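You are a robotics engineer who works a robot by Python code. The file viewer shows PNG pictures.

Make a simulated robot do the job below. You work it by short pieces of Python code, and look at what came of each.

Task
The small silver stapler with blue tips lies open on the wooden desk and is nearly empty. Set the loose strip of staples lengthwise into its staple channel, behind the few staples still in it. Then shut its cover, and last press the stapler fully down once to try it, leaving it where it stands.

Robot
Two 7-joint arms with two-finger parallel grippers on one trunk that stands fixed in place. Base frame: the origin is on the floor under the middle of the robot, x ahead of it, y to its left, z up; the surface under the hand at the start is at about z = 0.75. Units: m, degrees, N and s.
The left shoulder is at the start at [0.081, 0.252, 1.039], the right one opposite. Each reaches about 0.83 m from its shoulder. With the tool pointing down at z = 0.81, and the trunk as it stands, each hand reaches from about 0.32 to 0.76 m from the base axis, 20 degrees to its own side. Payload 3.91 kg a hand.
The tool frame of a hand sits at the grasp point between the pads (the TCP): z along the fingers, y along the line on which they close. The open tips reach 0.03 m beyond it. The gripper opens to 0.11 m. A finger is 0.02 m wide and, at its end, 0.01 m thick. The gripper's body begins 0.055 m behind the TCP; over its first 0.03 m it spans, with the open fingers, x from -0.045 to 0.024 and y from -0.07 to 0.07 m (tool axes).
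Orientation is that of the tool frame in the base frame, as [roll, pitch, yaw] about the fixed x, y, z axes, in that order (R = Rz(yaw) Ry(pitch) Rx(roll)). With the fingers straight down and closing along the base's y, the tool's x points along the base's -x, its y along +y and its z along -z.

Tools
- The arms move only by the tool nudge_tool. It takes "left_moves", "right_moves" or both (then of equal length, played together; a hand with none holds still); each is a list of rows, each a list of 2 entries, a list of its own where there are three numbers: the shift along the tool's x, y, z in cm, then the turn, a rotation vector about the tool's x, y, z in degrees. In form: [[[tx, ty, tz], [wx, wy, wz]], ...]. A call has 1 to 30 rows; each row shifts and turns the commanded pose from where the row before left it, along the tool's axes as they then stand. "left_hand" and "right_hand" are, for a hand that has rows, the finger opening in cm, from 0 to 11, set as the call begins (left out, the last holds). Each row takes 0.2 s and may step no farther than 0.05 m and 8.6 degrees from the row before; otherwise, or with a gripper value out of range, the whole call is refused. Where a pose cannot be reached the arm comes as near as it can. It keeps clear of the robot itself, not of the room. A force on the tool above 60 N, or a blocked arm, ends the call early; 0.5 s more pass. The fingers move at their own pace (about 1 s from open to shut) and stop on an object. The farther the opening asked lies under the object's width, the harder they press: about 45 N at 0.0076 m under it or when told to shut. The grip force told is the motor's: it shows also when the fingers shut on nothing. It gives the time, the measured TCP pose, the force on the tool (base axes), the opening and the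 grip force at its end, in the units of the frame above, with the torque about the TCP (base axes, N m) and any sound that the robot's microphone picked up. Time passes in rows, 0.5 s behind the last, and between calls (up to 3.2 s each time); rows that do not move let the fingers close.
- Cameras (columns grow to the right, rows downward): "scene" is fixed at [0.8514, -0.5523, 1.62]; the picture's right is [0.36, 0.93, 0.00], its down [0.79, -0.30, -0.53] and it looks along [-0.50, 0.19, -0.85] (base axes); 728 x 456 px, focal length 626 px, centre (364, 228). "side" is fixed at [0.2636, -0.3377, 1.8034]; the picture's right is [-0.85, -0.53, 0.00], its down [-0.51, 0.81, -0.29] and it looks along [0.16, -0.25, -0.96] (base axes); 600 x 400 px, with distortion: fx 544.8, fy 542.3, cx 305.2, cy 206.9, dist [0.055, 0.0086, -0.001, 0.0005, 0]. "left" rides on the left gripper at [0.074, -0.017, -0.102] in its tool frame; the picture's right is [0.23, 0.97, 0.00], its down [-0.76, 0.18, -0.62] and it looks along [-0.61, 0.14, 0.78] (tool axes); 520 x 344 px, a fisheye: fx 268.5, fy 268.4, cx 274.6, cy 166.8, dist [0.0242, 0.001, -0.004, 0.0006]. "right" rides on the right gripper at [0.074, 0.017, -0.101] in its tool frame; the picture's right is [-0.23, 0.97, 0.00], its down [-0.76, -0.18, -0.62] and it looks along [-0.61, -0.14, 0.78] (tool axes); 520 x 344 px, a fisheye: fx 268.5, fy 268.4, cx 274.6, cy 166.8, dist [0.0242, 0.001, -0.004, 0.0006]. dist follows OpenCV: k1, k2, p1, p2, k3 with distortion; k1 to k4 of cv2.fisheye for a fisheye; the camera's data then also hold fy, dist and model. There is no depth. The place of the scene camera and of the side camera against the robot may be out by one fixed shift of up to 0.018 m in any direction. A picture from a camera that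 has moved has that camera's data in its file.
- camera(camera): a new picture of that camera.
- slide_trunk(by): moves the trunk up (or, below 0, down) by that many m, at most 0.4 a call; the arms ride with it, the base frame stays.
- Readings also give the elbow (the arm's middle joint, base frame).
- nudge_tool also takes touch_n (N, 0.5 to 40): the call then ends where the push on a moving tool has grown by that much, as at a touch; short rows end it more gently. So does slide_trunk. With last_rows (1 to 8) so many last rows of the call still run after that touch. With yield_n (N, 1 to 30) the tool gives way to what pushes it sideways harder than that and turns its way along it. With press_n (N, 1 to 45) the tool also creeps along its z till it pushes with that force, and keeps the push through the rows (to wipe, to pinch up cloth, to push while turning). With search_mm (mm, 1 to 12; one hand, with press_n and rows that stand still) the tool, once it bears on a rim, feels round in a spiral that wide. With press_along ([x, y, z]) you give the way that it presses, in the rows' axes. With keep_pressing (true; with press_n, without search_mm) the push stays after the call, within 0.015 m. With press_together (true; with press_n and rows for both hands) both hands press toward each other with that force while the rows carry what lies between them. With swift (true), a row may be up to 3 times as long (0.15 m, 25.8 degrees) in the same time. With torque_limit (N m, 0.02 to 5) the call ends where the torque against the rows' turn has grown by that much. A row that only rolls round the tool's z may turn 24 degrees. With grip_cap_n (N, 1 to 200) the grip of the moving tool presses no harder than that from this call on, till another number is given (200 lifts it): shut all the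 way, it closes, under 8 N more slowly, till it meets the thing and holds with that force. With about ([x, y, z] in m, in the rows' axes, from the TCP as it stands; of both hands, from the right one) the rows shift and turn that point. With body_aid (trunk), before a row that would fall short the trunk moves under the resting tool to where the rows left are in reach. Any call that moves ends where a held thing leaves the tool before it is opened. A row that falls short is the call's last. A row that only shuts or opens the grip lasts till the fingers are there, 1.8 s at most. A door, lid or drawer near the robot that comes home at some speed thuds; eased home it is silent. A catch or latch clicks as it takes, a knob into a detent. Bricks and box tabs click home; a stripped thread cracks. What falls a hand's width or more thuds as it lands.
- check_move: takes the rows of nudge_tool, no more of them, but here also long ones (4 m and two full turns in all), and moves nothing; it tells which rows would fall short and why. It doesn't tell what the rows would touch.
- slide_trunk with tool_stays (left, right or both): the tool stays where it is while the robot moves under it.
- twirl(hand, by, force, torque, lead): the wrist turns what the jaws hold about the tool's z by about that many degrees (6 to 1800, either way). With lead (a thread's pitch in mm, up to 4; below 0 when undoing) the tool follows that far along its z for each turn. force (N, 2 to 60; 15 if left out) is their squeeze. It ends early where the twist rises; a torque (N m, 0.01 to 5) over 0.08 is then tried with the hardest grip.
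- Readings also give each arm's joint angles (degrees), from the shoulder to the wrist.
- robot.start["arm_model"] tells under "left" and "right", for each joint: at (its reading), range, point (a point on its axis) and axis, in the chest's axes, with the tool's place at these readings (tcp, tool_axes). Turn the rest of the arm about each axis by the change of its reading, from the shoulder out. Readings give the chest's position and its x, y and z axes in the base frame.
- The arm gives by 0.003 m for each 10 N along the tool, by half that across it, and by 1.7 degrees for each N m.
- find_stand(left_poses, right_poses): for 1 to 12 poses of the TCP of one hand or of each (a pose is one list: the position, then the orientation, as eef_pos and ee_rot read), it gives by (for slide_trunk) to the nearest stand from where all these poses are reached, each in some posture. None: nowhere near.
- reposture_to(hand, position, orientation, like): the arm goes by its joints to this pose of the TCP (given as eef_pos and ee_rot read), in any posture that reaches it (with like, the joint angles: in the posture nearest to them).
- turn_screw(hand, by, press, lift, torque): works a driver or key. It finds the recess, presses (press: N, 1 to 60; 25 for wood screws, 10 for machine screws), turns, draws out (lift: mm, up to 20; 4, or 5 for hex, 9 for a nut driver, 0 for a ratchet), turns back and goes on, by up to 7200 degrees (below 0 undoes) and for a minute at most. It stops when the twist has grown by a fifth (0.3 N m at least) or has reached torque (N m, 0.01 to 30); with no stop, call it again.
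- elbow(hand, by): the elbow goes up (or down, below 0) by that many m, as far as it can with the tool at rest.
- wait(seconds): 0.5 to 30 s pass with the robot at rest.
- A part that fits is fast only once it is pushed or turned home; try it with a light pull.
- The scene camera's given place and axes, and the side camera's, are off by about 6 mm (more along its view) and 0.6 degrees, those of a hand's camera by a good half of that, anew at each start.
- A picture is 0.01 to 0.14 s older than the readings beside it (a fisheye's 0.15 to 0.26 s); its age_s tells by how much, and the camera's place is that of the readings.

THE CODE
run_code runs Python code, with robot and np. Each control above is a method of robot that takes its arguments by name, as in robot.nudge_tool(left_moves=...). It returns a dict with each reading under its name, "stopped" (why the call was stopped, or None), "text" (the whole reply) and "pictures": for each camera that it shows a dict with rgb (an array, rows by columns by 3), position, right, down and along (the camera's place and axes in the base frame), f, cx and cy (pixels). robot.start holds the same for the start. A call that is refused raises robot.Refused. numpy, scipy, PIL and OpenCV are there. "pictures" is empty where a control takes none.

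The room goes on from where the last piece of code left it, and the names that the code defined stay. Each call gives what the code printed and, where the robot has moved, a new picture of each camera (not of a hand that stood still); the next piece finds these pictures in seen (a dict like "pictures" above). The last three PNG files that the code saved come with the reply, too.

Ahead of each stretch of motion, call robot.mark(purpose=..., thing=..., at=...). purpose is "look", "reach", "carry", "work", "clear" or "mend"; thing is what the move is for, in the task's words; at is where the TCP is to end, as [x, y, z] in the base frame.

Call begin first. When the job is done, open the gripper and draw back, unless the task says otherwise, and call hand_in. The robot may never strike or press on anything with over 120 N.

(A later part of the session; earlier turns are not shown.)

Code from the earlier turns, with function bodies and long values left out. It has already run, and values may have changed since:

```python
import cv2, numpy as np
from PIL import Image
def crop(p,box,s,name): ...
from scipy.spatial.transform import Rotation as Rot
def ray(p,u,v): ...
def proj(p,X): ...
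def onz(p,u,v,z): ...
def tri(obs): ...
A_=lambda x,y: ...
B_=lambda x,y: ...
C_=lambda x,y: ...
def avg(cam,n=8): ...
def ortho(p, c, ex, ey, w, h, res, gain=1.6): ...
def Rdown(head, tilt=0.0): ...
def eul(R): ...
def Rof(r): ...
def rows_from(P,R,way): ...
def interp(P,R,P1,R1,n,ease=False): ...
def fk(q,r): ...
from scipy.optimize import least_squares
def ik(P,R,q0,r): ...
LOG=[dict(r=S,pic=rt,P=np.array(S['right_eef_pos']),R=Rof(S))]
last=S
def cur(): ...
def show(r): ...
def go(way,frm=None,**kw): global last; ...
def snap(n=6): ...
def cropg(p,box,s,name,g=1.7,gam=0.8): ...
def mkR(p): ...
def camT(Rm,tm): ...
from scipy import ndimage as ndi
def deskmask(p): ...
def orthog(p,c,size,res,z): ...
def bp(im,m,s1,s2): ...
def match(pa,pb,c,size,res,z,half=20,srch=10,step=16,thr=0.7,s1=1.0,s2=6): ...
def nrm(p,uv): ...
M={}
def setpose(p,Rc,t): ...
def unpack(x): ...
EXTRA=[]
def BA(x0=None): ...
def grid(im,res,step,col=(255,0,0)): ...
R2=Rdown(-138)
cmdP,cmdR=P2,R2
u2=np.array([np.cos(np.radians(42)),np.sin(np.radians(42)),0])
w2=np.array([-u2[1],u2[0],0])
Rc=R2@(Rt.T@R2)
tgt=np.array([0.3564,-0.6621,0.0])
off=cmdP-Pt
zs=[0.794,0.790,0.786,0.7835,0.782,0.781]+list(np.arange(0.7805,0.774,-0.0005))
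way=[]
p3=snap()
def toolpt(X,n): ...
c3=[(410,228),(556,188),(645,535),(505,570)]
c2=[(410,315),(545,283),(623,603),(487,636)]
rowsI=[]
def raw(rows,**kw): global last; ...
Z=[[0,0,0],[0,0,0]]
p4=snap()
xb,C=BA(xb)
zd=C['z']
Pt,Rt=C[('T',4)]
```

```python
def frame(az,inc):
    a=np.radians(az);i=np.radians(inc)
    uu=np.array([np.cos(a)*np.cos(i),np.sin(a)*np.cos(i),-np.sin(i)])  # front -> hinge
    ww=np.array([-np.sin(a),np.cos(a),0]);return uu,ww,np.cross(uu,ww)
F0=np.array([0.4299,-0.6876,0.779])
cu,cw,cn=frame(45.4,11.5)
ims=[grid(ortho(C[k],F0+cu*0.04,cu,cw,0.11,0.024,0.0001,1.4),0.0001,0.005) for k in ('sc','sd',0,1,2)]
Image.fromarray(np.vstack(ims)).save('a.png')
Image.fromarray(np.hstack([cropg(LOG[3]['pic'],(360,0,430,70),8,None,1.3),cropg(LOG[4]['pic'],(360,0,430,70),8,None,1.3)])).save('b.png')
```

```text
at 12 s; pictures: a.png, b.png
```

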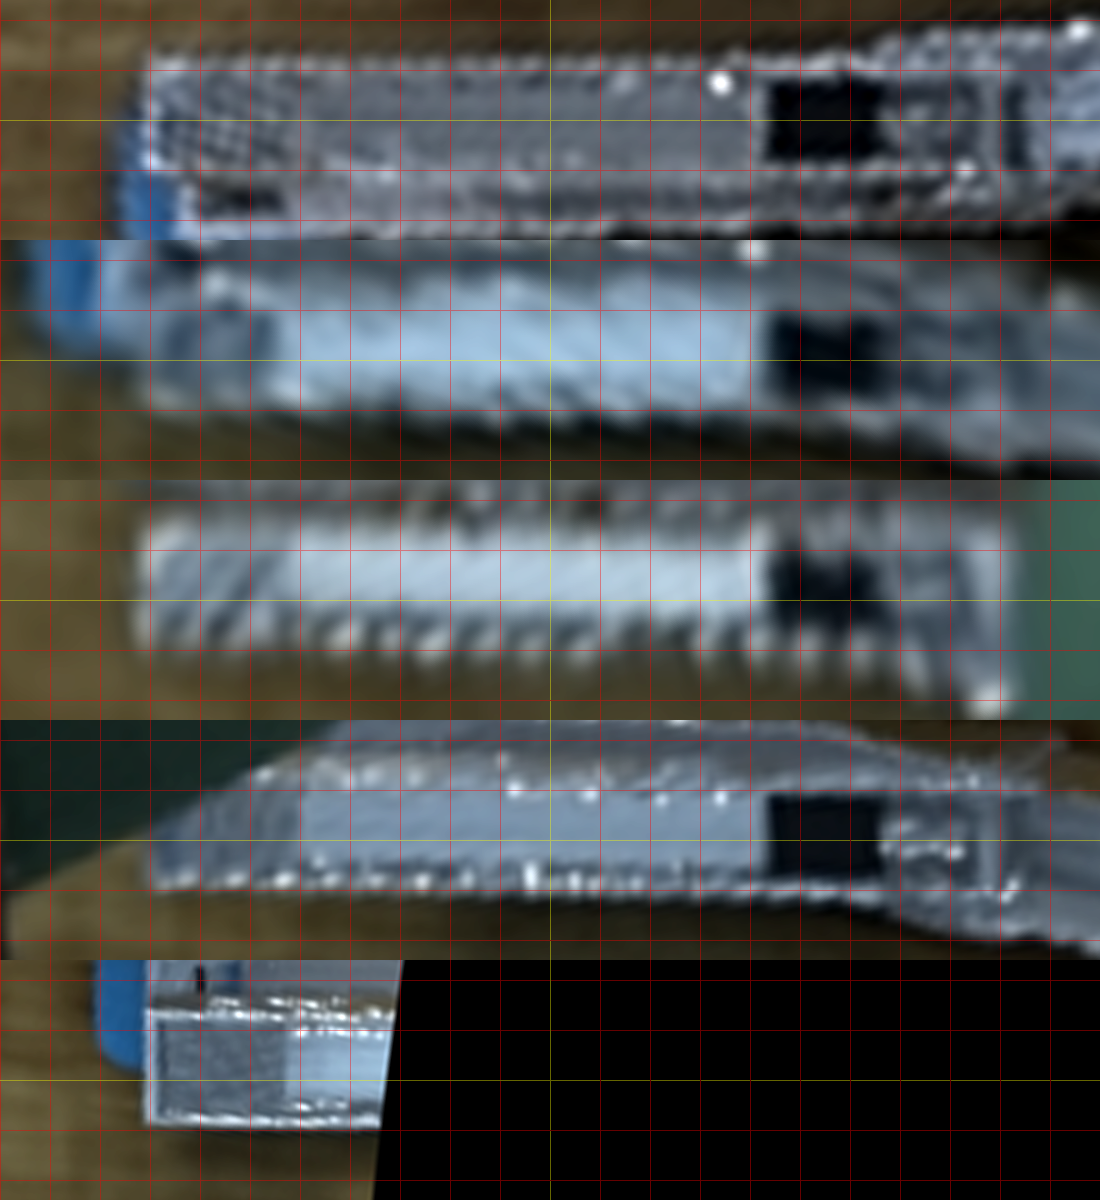

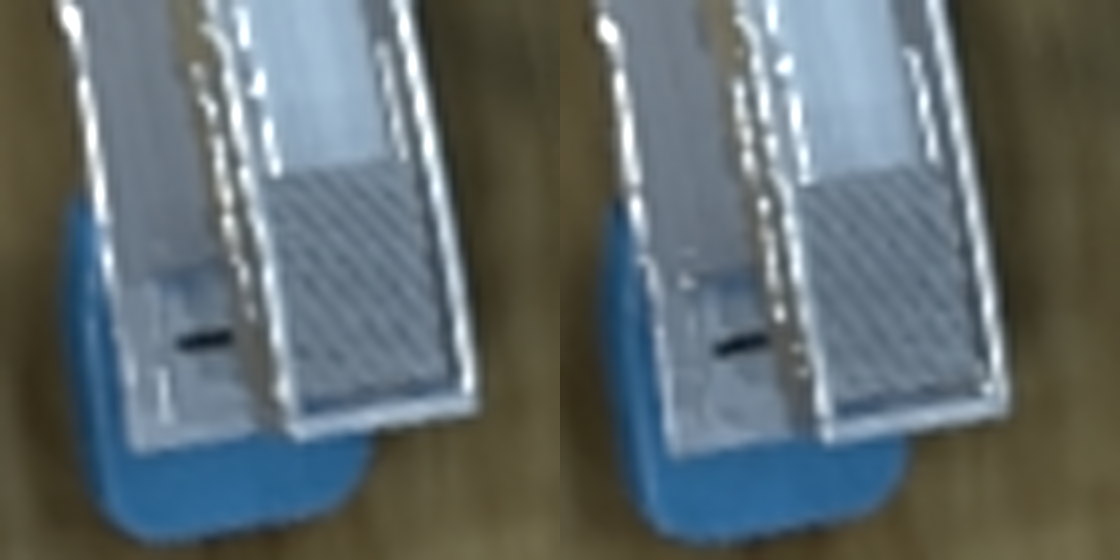

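```python
Fc=F0+cw*0.0007-cn*0.0011
cu,cw,cn=frame(44.9,10.3)
Rch=np.stack([cu,-cw,-cn],1)
Pt,Rt=C[('T',4)]
Ph=Fc+cu*0.032+cn*(0.0327+0.010)
print(Ph,eul(Rch))
def bez(pts,s):
    pts=[np.array(p,float) for p in pts]
    while len(pts)>1: pts=[a+(b-a)*s for a,b in zip(pts[:-1],pts[1:])]
    return pts[0]
def curve(pts,Ra,Rb,n,r0=0.0,r1=1.0):
    rv=Rot.from_matrix(Ra.T@Rb).as_rotvec();out=[]
    for i in range(1,n+1):
        s=i/n;s=0.4*s+0.6*(3*s*s-2*s**3);t=np.clip((s-r0)/(r1-r0),0,1)
        out.append((bez(pts,s),Ra@Rot.from_rotvec(rv*t).as_matrix()))
    return out
way=curve([Pt,Pt+[0,0,0.06],Ph+cn*0.03,Ph],Rt,Rch,12,0.12,0.9)
print(np.array([p for p,_ in way]))
print(robot.check_move(right_moves=rows_from(Pt,Rt,way))['text'])
robot.mark(purpose='carry',thing='strip of staples into the staple channel',at=list(map(float,Ph-cn*0.012)))
r=go(way,frm=(Pt,Rt))
p5=snap()
crop(p5,(0,0,520,344),2,'a.png');cropg(p5,(205,20,335,200),6,'b.png',1.5)
```

```text
[ 0.457  -0.6597  0.8142] [180.   10.3  44.9]
[[ 0.3575 -0.662   0.7887]
 [ 0.3604 -0.6619  0.7989]
 [ 0.367  -0.6615  0.8096]
 [ 0.3778 -0.6609  0.8192]
 [ 0.3921 -0.6602  0.8267]
 [ 0.4083 -0.6594  0.8312]
 [ 0.4245 -0.6588  0.8325]
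 [ 0.4384 -0.6585  0.8311]
 [ 0.4486 -0.6585  0.8276]
 [ 0.4545 -0.6587  0.8228]
 [ 0.4568 -0.6592  0.818 ]
 [ 0.457  -0.6597  0.8142]]
every row is in reach
stopped: None | t 14.8 pos [0.4583, -0.6587, 0.8155] rot [180.0, 10.2, 45.1] F [0.0, -0.5, -0.1] M [-0.02, 0.03, 0.03] w 0.0087 gf 15.4 q [-14.1, 114.6, 16.7, 70.8, -70.2, 71.5, -53.6]
  > right joints allow a turn about the tool's z of: [250.0, -120.0]
snap 5
at 15 s; pictures: scene, right, side, a.png, b.png
```

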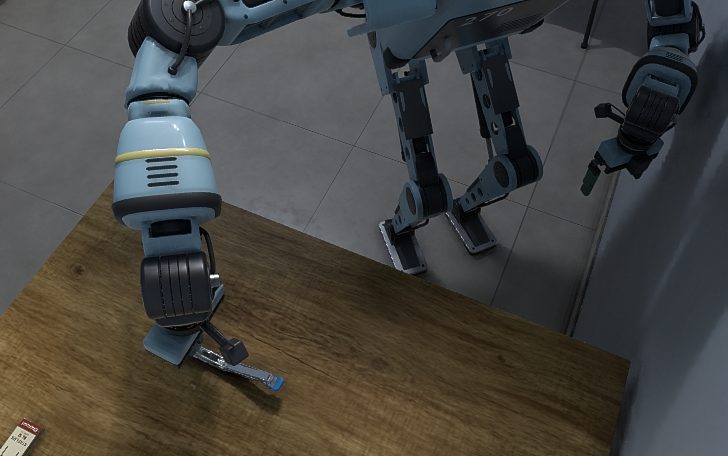

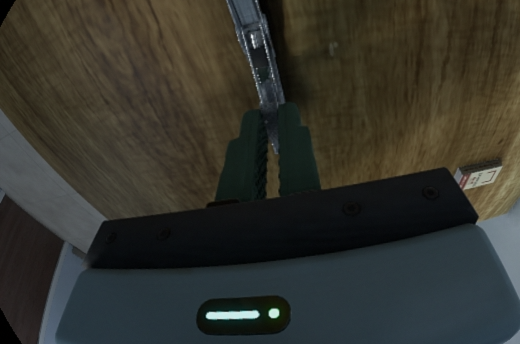

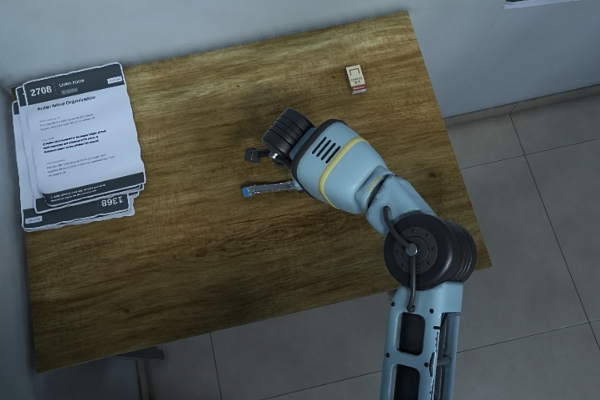

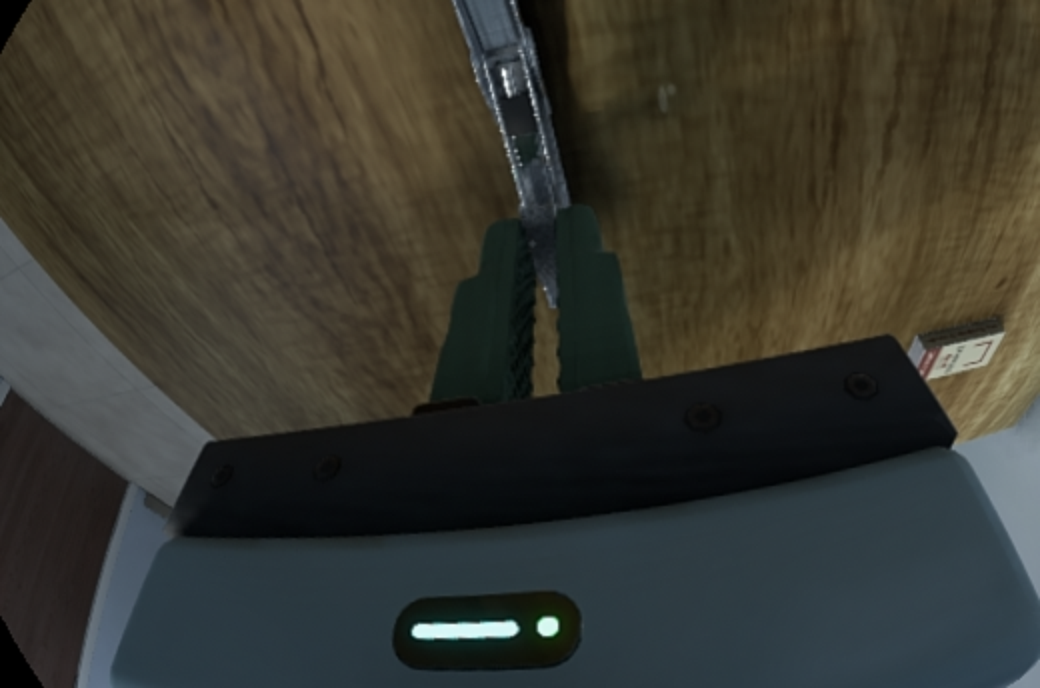

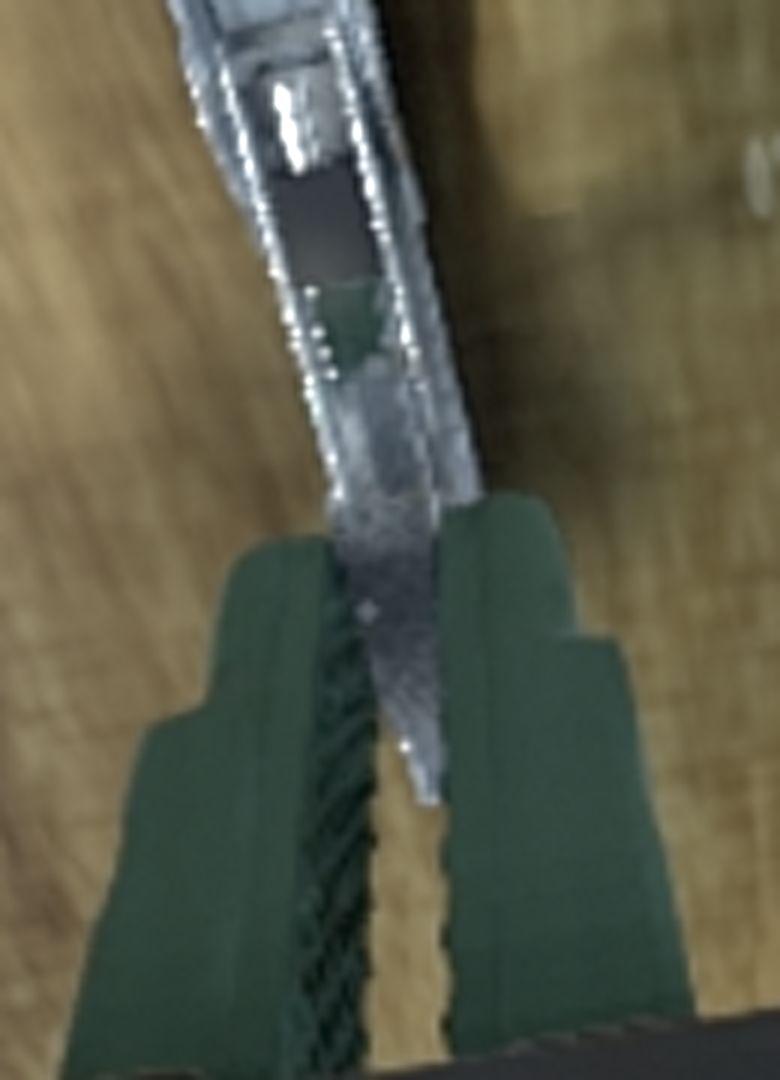

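```python
C=unpack(np.r_[xb,np.zeros(6)])
M[(1,5)]=match(C[1],C[5],[0.44,-0.65],0.4,0.0007,zd,step=18)
M[(2,5)]=match(C[2],C[5],[0.42,-0.68],0.4,0.0007,zd,step=18)
M[(4,5)]=match(C[4],C[5],[0.42,-0.68],0.4,0.0007,zd,step=18)
M[(0,5)]=match(C[0],C[5],[0.45,-0.65],0.5,0.001,zd)
xb,C=BA(xb);zd=C['z']
Pt,Rt=C[('T',5)];print(Pt,eul(Rt))
ims=[grid(ortho(C[k],Fc+cu*0.04,cu,cw,0.11,0.02,0.0001,1.4),0.0001,0.005) for k in ('sc',0,1,2,4,5)]
Image.fromarray(np.vstack(ims)).save('a.png')
ct=camT(C['Rm'],C['tm'])
def toolortho(n,z,g=2.2,w_=0.05,h_=0.02,res=0.00005,cx=0.0):
    q=dict(ct);q['rgb']=LOG[n]['pic']['rgb'];return ortho(q,[cx,0,z],[1,0,0],[0,-1,0],w_,h_,res,g)
Image.fromarray(np.vstack([grid(toolortho(n,0.0282),0.00005,0.005) for n in (4,5)])).save('b.png')
```

```text
(0, 1) 54 median mm 0.10536511340295192
('sc', 0) 163 median mm 0.10358161865371274
('sc', 1) 40 median mm 0.12729667243306494
('sd', 0) 96 median mm 0.1606156532545955
('sd', 'sc') 151 median mm 0.12934017794236446
(1, 2) 47 median mm 0.09169229531212869
(0, 2) 52 median mm 0.12983209516890937
('sc', 2) 42 median mm 0.17008799271911051
(2, 3) 135 median mm 0.0738837647421559
(1, 3) 41 median mm 0.07311513521823647
(3, 4) 98 median mm 0.041822654099662966
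(1, 5) 150 median mm 0.05320091054544924
(2, 5) 90 median mm 0.05459393545564718
(4, 5) 87 median mm 0.0621640639951977
(0, 5) 119 median mm 0.10207414921994858
finger px [[0.4, -0.1], [-0.3, -0.2], [0.0, -0.1], [0.1, -0.3], [-0.2, -0.1], [0.1, 0.1], [-0.5, -0.0]]
mount [ 0.21  0.33 -0.46 -1.59  0.59 -4.3 ] +- [0.06 0.08 0.09 0.31 0.21 0.92] deskz 0.7478199705887639 +- 0.92 finger [-0.56  1.13  0.86]
sc [ 0.26 -0.07 -0.2   2.64 -2.36  2.73] sd [-0.19 -0.07  0.26  0.7  -1.98 11.81]
[[-0.11 -0.05  0.05  0.06  0.19 -0.27]
 [ 0.04  0.05 -0.22 -0.06  0.12 -0.39]
 [ 0.1   0.01 -0.17  0.89  0.42  0.6 ]
 [-0.04 -0.01  0.09 -0.23 -0.51 -0.05]
 [-0.01  0.03  0.13 -0.37  0.04 -0.31]
 [ 0.01 -0.01  0.1  -0.3  -0.25  0.41]]
[ 0.4579 -0.6589  0.8158] [179.9246  10.1121  45.0006]
at 15 s; pictures: a.png, b.png
```

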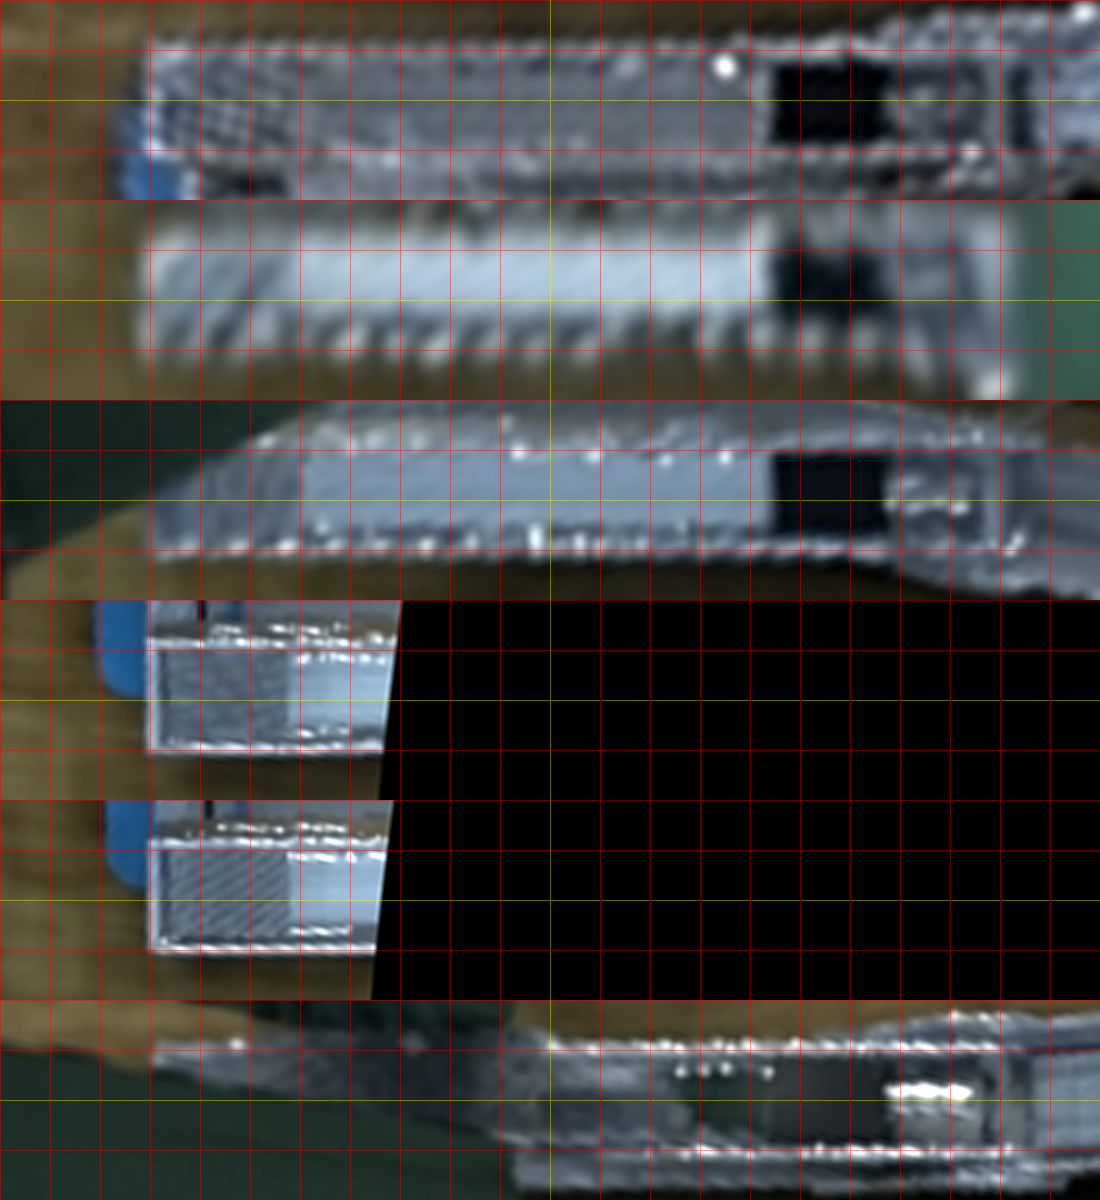

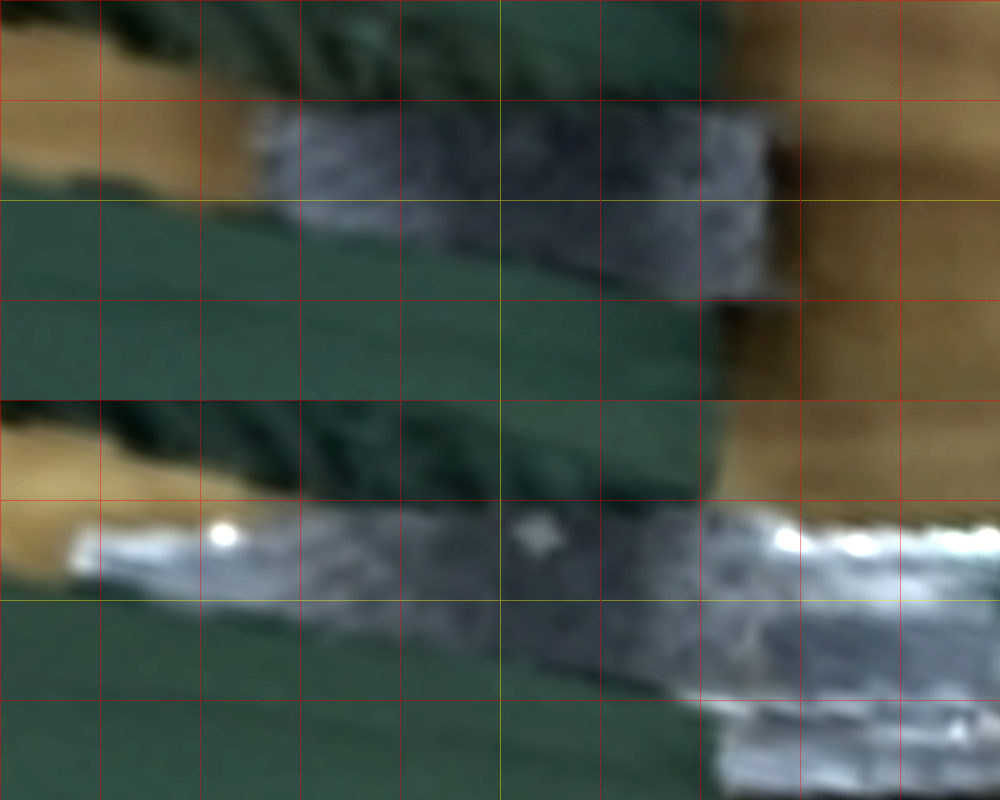

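```python
def ridge(p,F,fr,s0,s1,wc,half=0.0009):
    uu,ww,nn=fr
    ss=np.arange(s0,s1,0.0002);ws=np.arange(wc-half-0.0005,wc+half+0.0005,0.00005)
    X=F+ss[:,None,None]*uu+ws[None,:,None]*ww
    uv=proj(p,X.reshape(-1,3)).reshape(len(ss),len(ws),2).astype(np.float32)
    g=cv2.remap(p['f32'].mean(2).astype(np.float32),uv[...,0],uv[...,1],cv2.INTER_CUBIC).mean(0)
    g=ndi.gaussian_filter1d(g,2);k=10+np.argmax(g[10:-10]);wv=ws[k]+0.00005*(g[k-1]-g[k+1])/(2*(g[k-1]+g[k+1]-2*g[k]))
    X=F+uu*(s0+s1)/2+ww*wv
    return wv,proj(p,X)[0]
SEG=[('sc',1,.003,.03),('sc',1,.03,.06),('sc',-1,.003,.03),('sc',-1,.06,.08),(0,-1,.01,.035),(0,-1,.035,.06),(1,-1,.003,.02),(1,-1,.02,.04),(1,-1,.045,.072),
(2,1,.001,.013),(2,-1,.001,.022),(3,1,.001,.013),(3,-1,.001,.02),(4,1,.001,.013),(4,-1,.001,.02),(5,1,.043,.058),(5,1,.058,.072),(5,-1,.05,.062),(5,-1,.062,.082),(5,1,.002,.009)]
OBS=[]
for k,sgn,s0,s1 in SEG:
    ex={'sc':0,0:.0012,1:.0006,2:.0006,3:.0005,4:.0005,5:.0002}[k]
    wv,uv=ridge(C[k],Fc,(cu,cw,cn),s0,s1,sgn*0.00525+ex);OBS.append((k,sgn,uv));print(k,sgn,s0,s1,round(wv*1000,2))
def fitch(OBS):
    def f(x):
        uu,ww,nn=frame(x[0],x[1]);F=Fc+cw*x[2]/1000+cn*x[3]/1000;res=[]
        for k,sgn,uv in OBS:
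            o,d=ray(C[k],*uv);X=o+d*((F-o)@nn)/(d@nn)
            res.append((((X-F)@ww)*1000-sgn*x[4])/{'sc':0.25,0:0.3,1:0.15}.get(k,0.1))
        return np.array(res)
    s=least_squares(f,[44.9,10.3,0,0,5.25]);print(s.x.round(2),np.sqrt(np.diag(np.linalg.inv(s.jac.T@s.jac))).round(2),s.fun.round(1))
    return Fc+cw*s.x[2]/1000+cn*s.x[3]/1000,frame(s.x[0],s.x[1])
Fch,FR=fitch(OBS)
def strip_vs(n):
    Pt,Rt=C[('T',n)]
    for x_ in (-0.0122,0.0133):
        X=Pt+Rt@np.array([x_,0.00015,0.0329]);print('strip end s,w,h mm',(np.array(FR)@(X-Fch)*1000).round(2))
    print('rot to target (tool axes)',Rot.from_matrix(Rt.T@np.stack([FR[0],-FR[1],-FR[2]],1)).as_rotvec(degrees=True).round(2))
strip_vs(5)
```

```text
sc 1 0.003 0.03 4.63
sc 1 0.03 0.06 4.68
sc -1 0.003 0.03 -5.59
sc -1 0.06 0.08 -5.37
0 -1 0.01 0.035 -4.14
0 -1 0.035 0.06 -3.52
1 -1 0.003 0.02 -4.74
1 -1 0.02 0.04 -4.5
1 -1 0.045 0.072 -4.69
2 1 0.001 0.013 5.65
2 -1 0.001 0.022 -4.83
3 1 0.001 0.013 5.74
3 -1 0.001 0.02 -4.82
4 1 0.001 0.013 5.7
4 -1 0.001 0.02 -4.88
5 1 0.043 0.058 5.16
5 1 0.058 0.072 5.27
5 -1 0.05 0.062 -5.25
5 -1 0.062 0.082 -5.25
5 1 0.002 0.009 5.12
[45.14 10.82 -0.08 -1.15  5.31] [0.09 0.33 0.07 0.2  0.03] [-1.4 -1.5  0.1  0.5 -0.1  1.   0.8  1.4 -1.4  0.1  0.1  0.2 -0.6  0.1
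 -1.  -0.3  0.5  0.5 -0.1  0.6]
strip end s,w,h mm [20.68 -0.39 12.89]
strip end s,w,h mm [46.18 -0.45 13.21]
rot to target (tool axes) [ 0.05 -0.7  -0.14]
at 15 s; pictures: none, as the robot has not moved
```

```python
r=raw([[[0.0,-0.02,0.4],[0.02,-0.3,-0.06]],[[0.0,-0.015,0.4],[0.02,-0.3,-0.06]],[[0.0,-0.005,0.2],[0,-0.1,-0.02]],[[0,0,0.08],[0,0,0]]])
def addview(refs):
    global xb,C,zd
    p=snap(8);n=len(LOG)-1
    C=unpack(np.r_[xb,np.zeros(6)])
    for k in refs: M[(k,n)]=match(C[k],C[n],[0.45,-0.665],0.36,0.0006,zd,step=26)
    import io,contextlib
    b=io.StringIO()
    with contextlib.redirect_stdout(b): xb,C=BA(xb)
    zd=C['z'];print('\n'.join(l for l in b.getvalue().split('\n') if (', %d)'%n) in l or l.startswith('mount')))
    print(C[('T',n)][0],eul(C[('T',n)][1]));return p,n
p6,n=addview([5,1,4])
for sgn,s0,s1 in [(1,.05,.062),(1,.062,.073),(-1,.05,.062),(-1,.062,.082),(1,.002,.012)]:
    wv,uv=ridge(C[n],Fch,FR,s0,s1,sgn*0.0053);OBS.append((n,sgn,uv));print(sgn,s0,s1,round(wv*1000,2))
Fch,FR=fitch(OBS);strip_vs(n)
cropg(p6,(225,40,315,170),8,'a.png',1.6)
ct=camT(C['Rm'],C['tm'])
Image.fromarray(np.vstack([grid(toolortho(k,0.0282,w_=0.06),0.00005,0.005) for k in (4,n)]+[grid(ortho(C[n],Fch+FR[0]*0.04,FR[0],FR[1],0.096,0.024,0.00008,1.6),0.00008,0.005)[:,:1199]][:0])).save('b.png')
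Image.fromarray(grid(ortho(C[n],Fch+FR[0]*0.04,FR[0],FR[1],0.096,0.024,0.00008,1.6),0.00008,0.005)).save('c.png')
```

```text
stopped: None | t 15.8 pos [0.4568, -0.6616, 0.804] rot [-179.8, 10.8, 45.2] F [0.2, 0.6, -0.1] M [0.03, 0.02, -0.02] w 0.0087 gf 15.7 q [-16.3, 114.9, 16.8, 70.3, -69.8, 70.3, -53.7]
  > right joints allow a turn about the tool's z of: [250.0, -120.0]
snap 6
(5, 6) 170 median mm 0.04059178421116125
(1, 6) 90 median mm 0.05926112302696764
(4, 6) 61 median mm 0.05553357566541758
mount [ 0.2   0.28 -0.43 -1.65  0.71 -4.11] +- [0.06 0.08 0.08 0.3  0.2  0.88] deskz 0.7472782452659813 +- 0.87 finger [-0.64  1.37  0.87]
[ 0.4561 -0.6602  0.804 ] [-179.8308   10.753    45.0545]
1 0.05 0.062 4.97
1 0.062 0.073 5.05
-1 0.05 0.062 -5.59
-1 0.062 0.082 -5.65
1 0.002 0.012 4.77
[45.19 10.6  -0.37 -1.9   5.32] [0.07 0.3  0.06 0.16 0.03] [-1.  -1.3  0.5  0.5 -0.2  1.   0.8  1.5 -1.3  0.1  0.2  0.2 -0.6  0.
 -1.  -0.1  0.3  0.6 -0.2  1.6 -0.1  0.4  0.3 -0.5 -1.5]
strip end s,w,h mm [20.38  0.33  1.7 ]
strip end s,w,h mm [45.88  0.27  1.63]
rot to target (tool axes) [-0.19  0.15 -0.13]
at 16 s; pictures: scene, right, side, a.png, b.png, c.png
```

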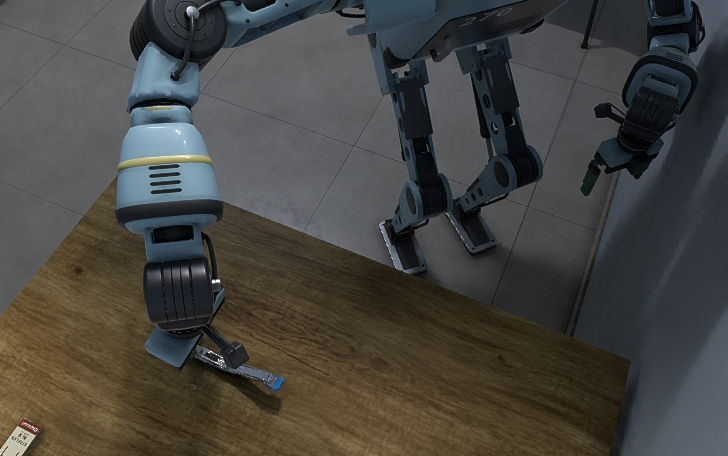

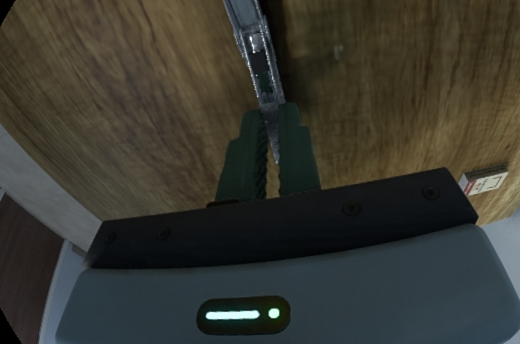

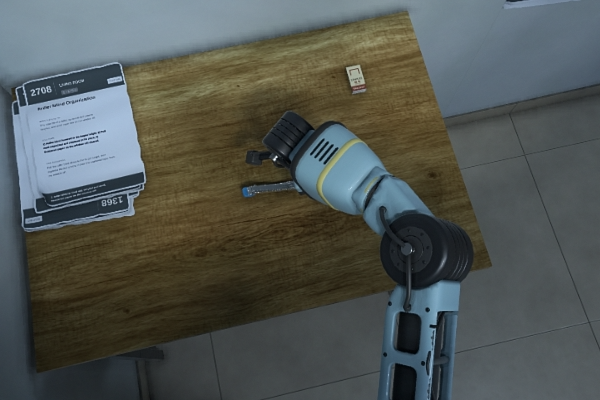

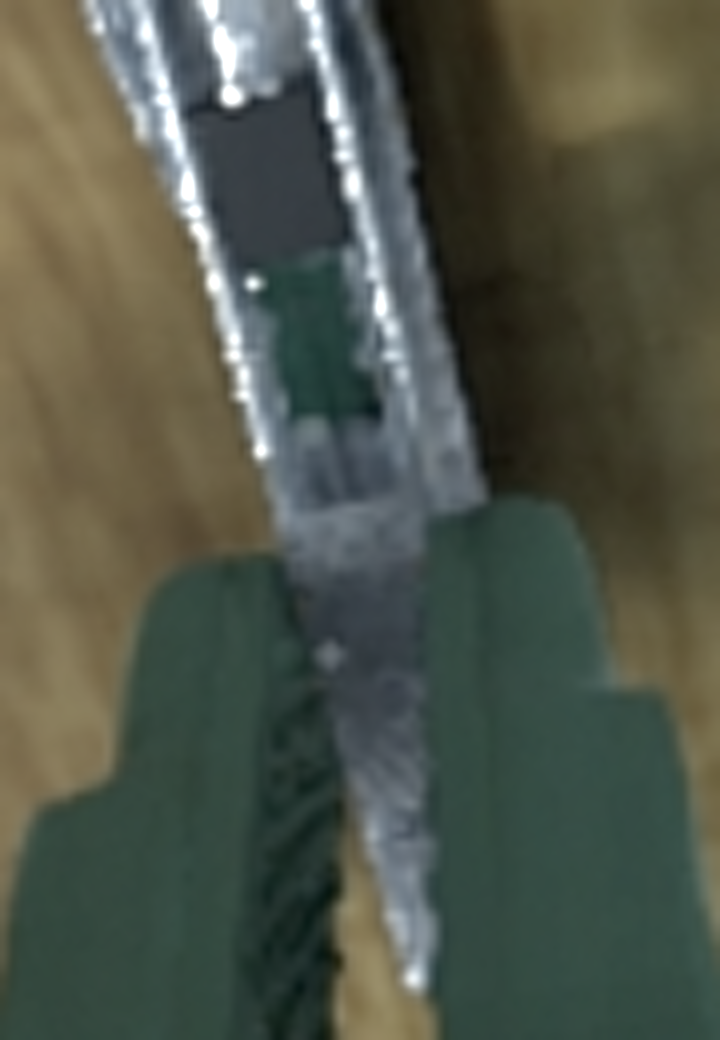

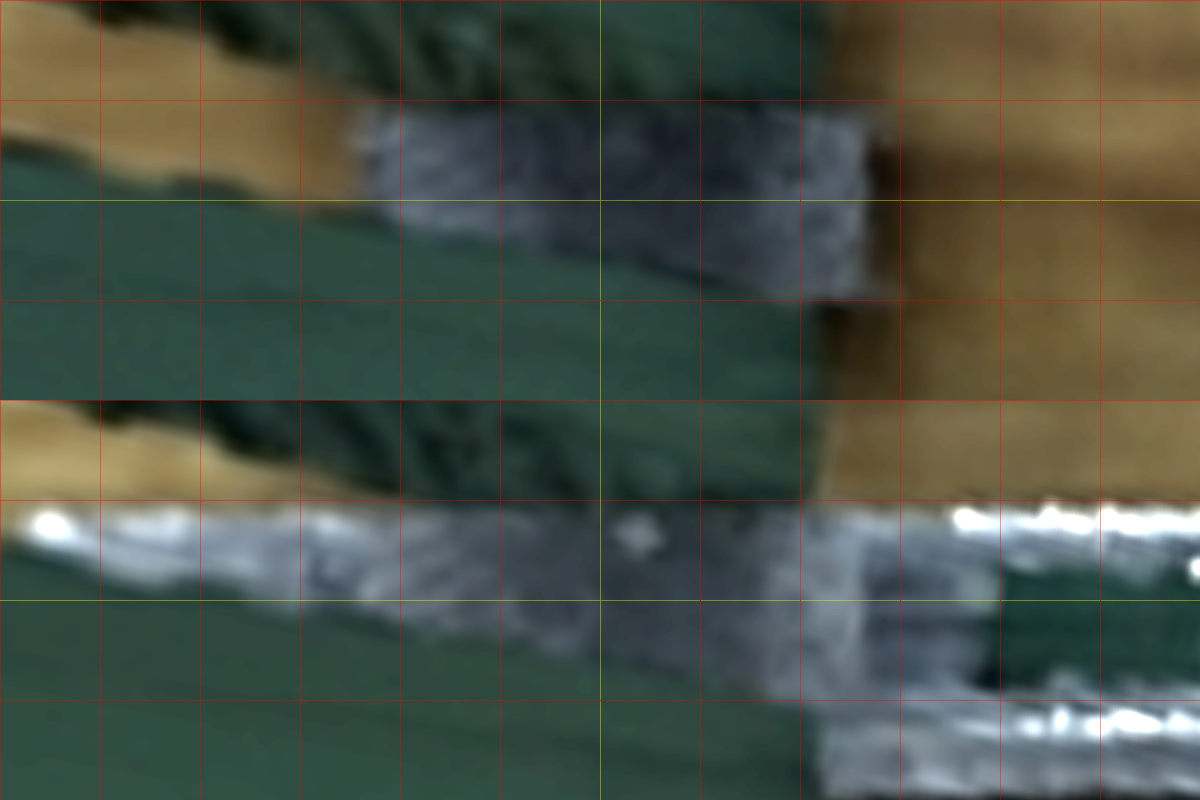

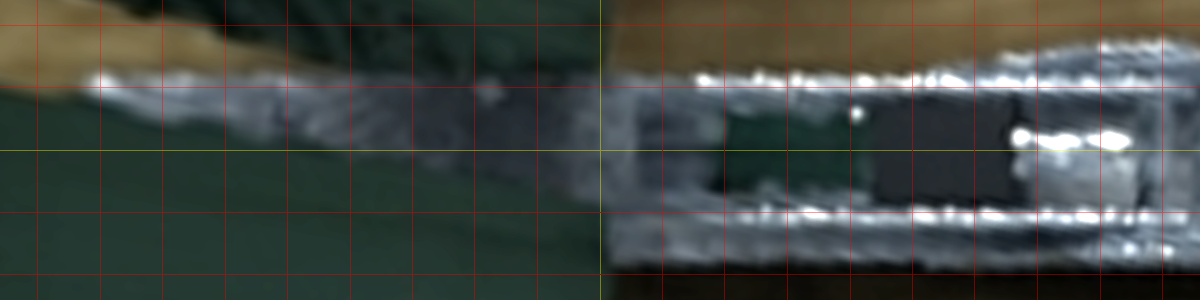

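```python
rows=[[[0,0.012,0.06],[0,0,-0.1]]]+[[[0,0,0.05],[0,0,0]]]*5+[[[0,0,0.03],[0,0,0]]]
r=raw(rows,touch_n=1.5)
p7,n=addview([6,5,1])
Fch,FR=fitch(OBS)
for sgn,s0,s1 in [(1,.05,.062),(1,.062,.073),(-1,.05,.062),(-1,.062,.082),(1,.002,.012)]:
    wv,uv=ridge(C[n],Fch,FR,s0,s1,sgn*0.0053);print(sgn,s0,s1,round(wv*1000,2))
strip_vs(n)
cropg(p7,(225,40,315,170),8,'a.png',1.6)
ct=camT(C['Rm'],C['tm'])
Image.fromarray(np.vstack([grid(toolortho(k,0.0285,w_=0.06),0.00005,0.005) for k in (6,n)])).save('b.png')
Image.fromarray(np.vstack([grid(ortho(C[k],Fch+FR[0]*0.04,FR[0],FR[1],0.096,0.024,0.00008,1.6),0.00008,0.005) for k in (6,n)])).save('c.png')
```

```text
stopped: stopped in row 6 (right hand): the force on the tool changed by as much as was asked; the commanded pose now lies on the row's line, as far along as the tool got | t 17.5 pos [0.4565, -0.6603, 0.8027] rot [-179.9, 11.2, 45.5] F [0.9, 0.1, 0.5] M [0.06, -0.04, -0.01] w 0.0087 gf 16.2 q [-16.3, 114.9, 16.6, 70.6, -70.2, 70.0, -53.7]
  > right joints allow a turn about the tool's z of: [250.0, -120.0]
  > stopped in row 6 (right hand): the force on the tool changed by as much as was asked; the commanded pose now lies on the row's line, as far along as the tool got
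snap 7
(6, 7) 166 median mm 0.036755418379799766
(5, 7) 166 median mm 0.044302532023561284
(1, 7) 89 median mm 0.04697697620103998
mount [ 0.2   0.3  -0.46 -1.62  0.69 -3.59] +- [0.05 0.08 0.08 0.29 0.2  0.86] deskz 0.7467180016112882 +- 0.84 finger [-0.62  1.87  0.87]
[ 0.4562 -0.6607  0.8019] [-179.9963   11.0312   45.3777]
[45.23 10.61 -0.35 -2.41  5.32] [0.07 0.3  0.06 0.16 0.03] [-1.  -1.4  0.5  0.4 -0.2  1.   0.8  1.5 -1.3  0.1  0.2  0.2 -0.6  0.
 -1.  -0.2  0.3  0.6 -0.3  1.6 -0.1  0.5  0.3 -0.5 -1.5]
1 0.05 0.062 5.2
1 0.062 0.073 5.28
-1 0.05 0.062 -5.37
-1 0.062 0.082 -5.36
1 0.002 0.012 4.99
strip end s,w,h mm [20.35 -0.24  0.1 ]
strip end s,w,h mm [45.85 -0.18 -0.09]
rot to target (tool axes) [0.02 0.42 0.14]
at 17 s; pictures: scene, side, a.png, b.png, c.png
```

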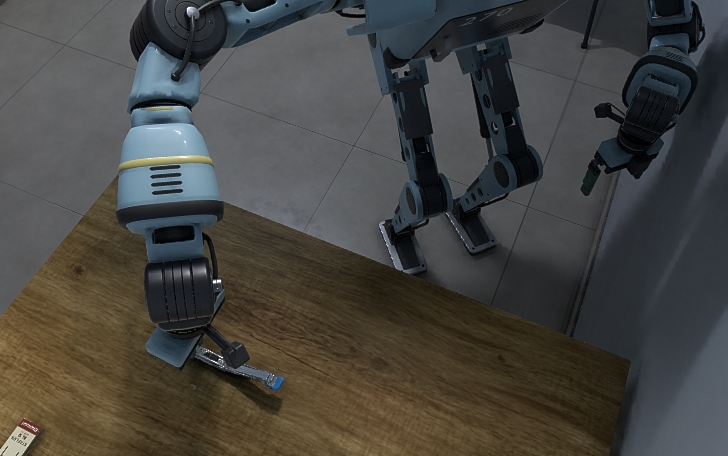

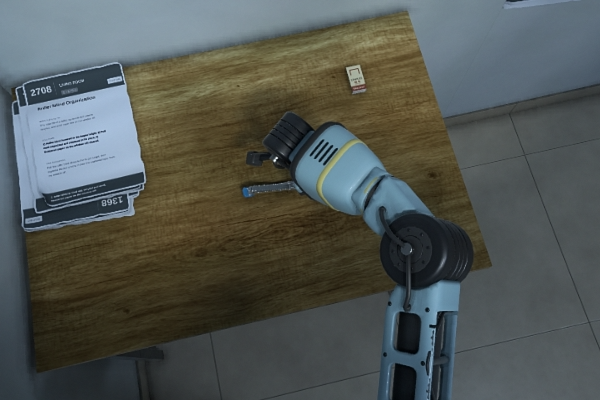

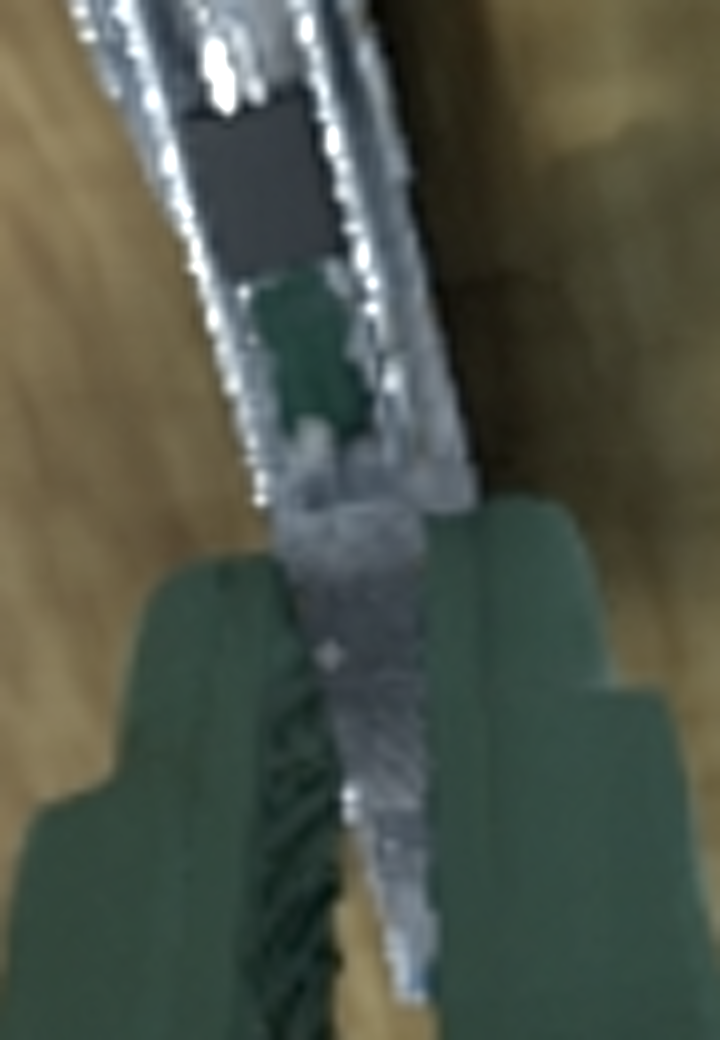

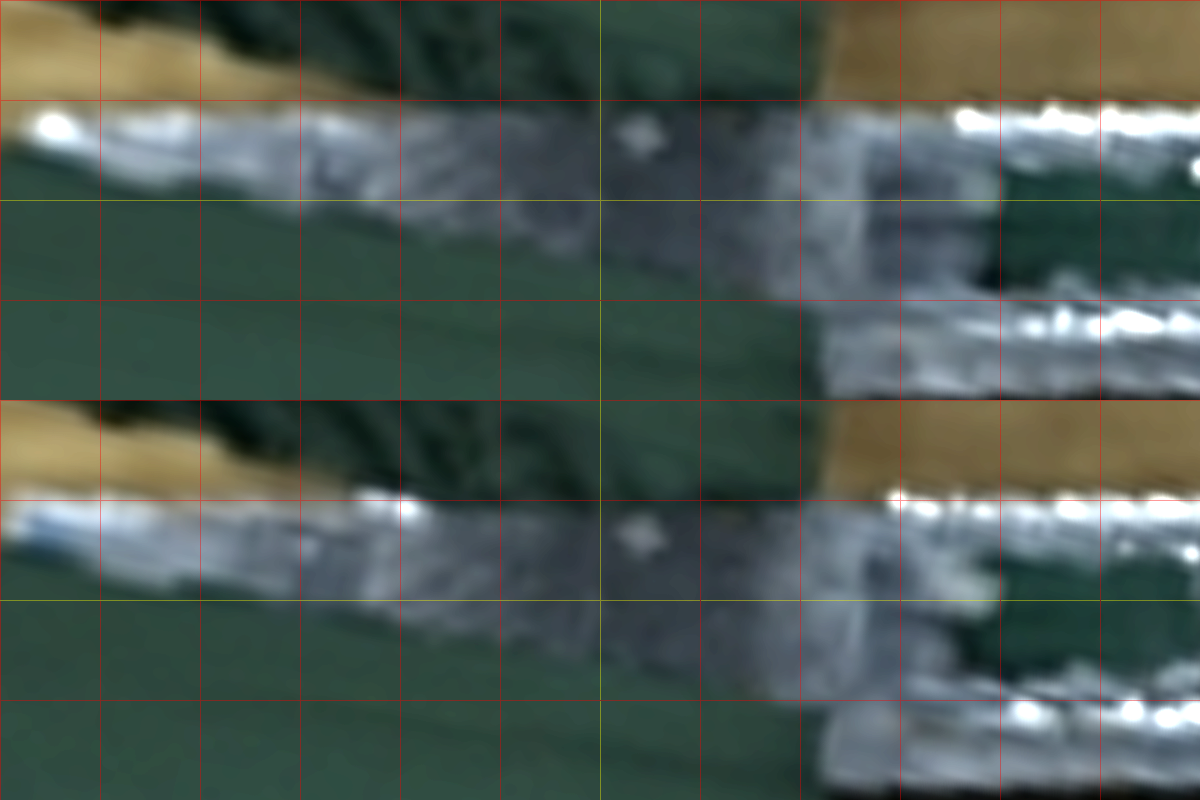

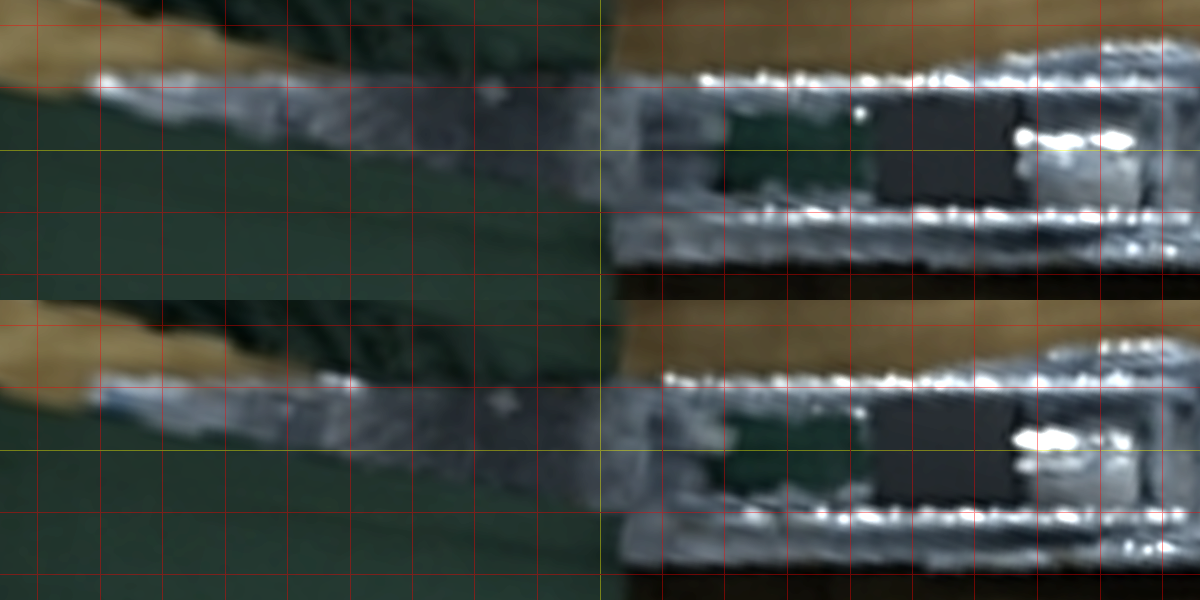

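```python
rows=[[[0,-0.032,-0.01],[0,0.15,0.05]],Z]+[[[0,0,0.04],[0,0,0]]]*6
r=raw(rows,touch_n=1.5)
p8,n=addview([7,6,1])
Fch,FR=fitch(OBS)
for sgn,s0,s1 in [(1,.05,.062),(1,.062,.073),(-1,.05,.062),(-1,.062,.082),(1,.002,.012)]:
    wv,uv=ridge(C[n],Fch,FR,s0,s1,sgn*0.0053);print(sgn,s0,s1,round(wv*1000,2))
def strip_vs(n):
    Pt,Rt=C[('T',n)]
    for x_ in (-0.0122,0.0133):
        X=Pt+Rt@np.array([x_,0.00022,C['fz']+0.0018]);print(n,'strip end s,w,h mm',(np.array(FR)@(X-Fch)*1000).round(2))
    print('rot to target (tool axes)',Rot.from_matrix(Rt.T@np.stack([FR[0],-FR[1],-FR[2]],1)).as_rotvec(degrees=True).round(2))
for k in (6,7,n): strip_vs(k)
Image.fromarray(np.hstack([cropg(LOG[k]['pic'],(245,70,295,170),8,None,1.8) for k in (6,7,n)])).save('a.png')
ct=camT(C['Rm'],C['tm'])
Image.fromarray(np.vstack([grid(toolortho(k,C['fz']-0.0029,w_=0.06),0.00005,0.005) for k in (7,n)])).save('b.png')
```

```text
stopped: None | t 19.2 pos [0.4572, -0.6603, 0.8012] rot [-179.9, 11.3, 45.4] F [0.6, -0.4, 2.2] M [0.02, 0.0, -0.02] w 0.0087 gf 15.6 q [-16.7, 114.9, 16.6, 70.5, -70.1, 69.8, -53.7]
  > right joints allow a turn about the tool's z of: [250.0, -120.0]
snap 8
(7, 8) 167 median mm 0.040455511614130746
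(6, 8) 167 median mm 0.04190723688247578
(1, 8) 89 median mm 0.05009444188843082
mount [ 0.21  0.31 -0.45 -1.64  0.65 -3.41] +- [0.05 0.08 0.08 0.29 0.2  0.84] deskz 0.746594652565626 +- 0.82 finger [-0.6   2.06  0.86]
[ 0.4561 -0.6607  0.7999] [-179.9887   11.1069   45.3787]
[45.24 10.6  -0.4  -2.53  5.32] [0.07 0.3  0.06 0.16 0.03] [-1.1 -1.4  0.5  0.4 -0.2  1.   0.8  1.5 -1.3  0.1  0.2  0.2 -0.6  0.
 -1.  -0.2  0.3  0.6 -0.2  1.6 -0.1  0.5  0.3 -0.5 -1.5]
1 0.05 0.062 5.04
1 0.062 0.073 5.14
-1 0.05 0.062 -5.5
-1 0.062 0.082 -5.41
1 0.002 0.012 4.4
6 strip end s,w,h mm [20.7   0.28  1.48]
6 strip end s,w,h mm [46.2   0.21  1.4 ]
rot to target (tool axes) [-0.2   0.17 -0.16]
7 strip end s,w,h mm [20.42 -0.32 -0.62]
7 strip end s,w,h mm [45.92 -0.26 -0.82]
rot to target (tool axes) [0.01 0.44 0.14]
8 strip end s,w,h mm [20.56 -0.23 -2.71]
8 strip end s,w,h mm [46.06 -0.17 -2.93]
rot to target (tool axes) [0.01 0.51 0.13]
at 19 s; pictures: scene, side, a.png, b.png
```

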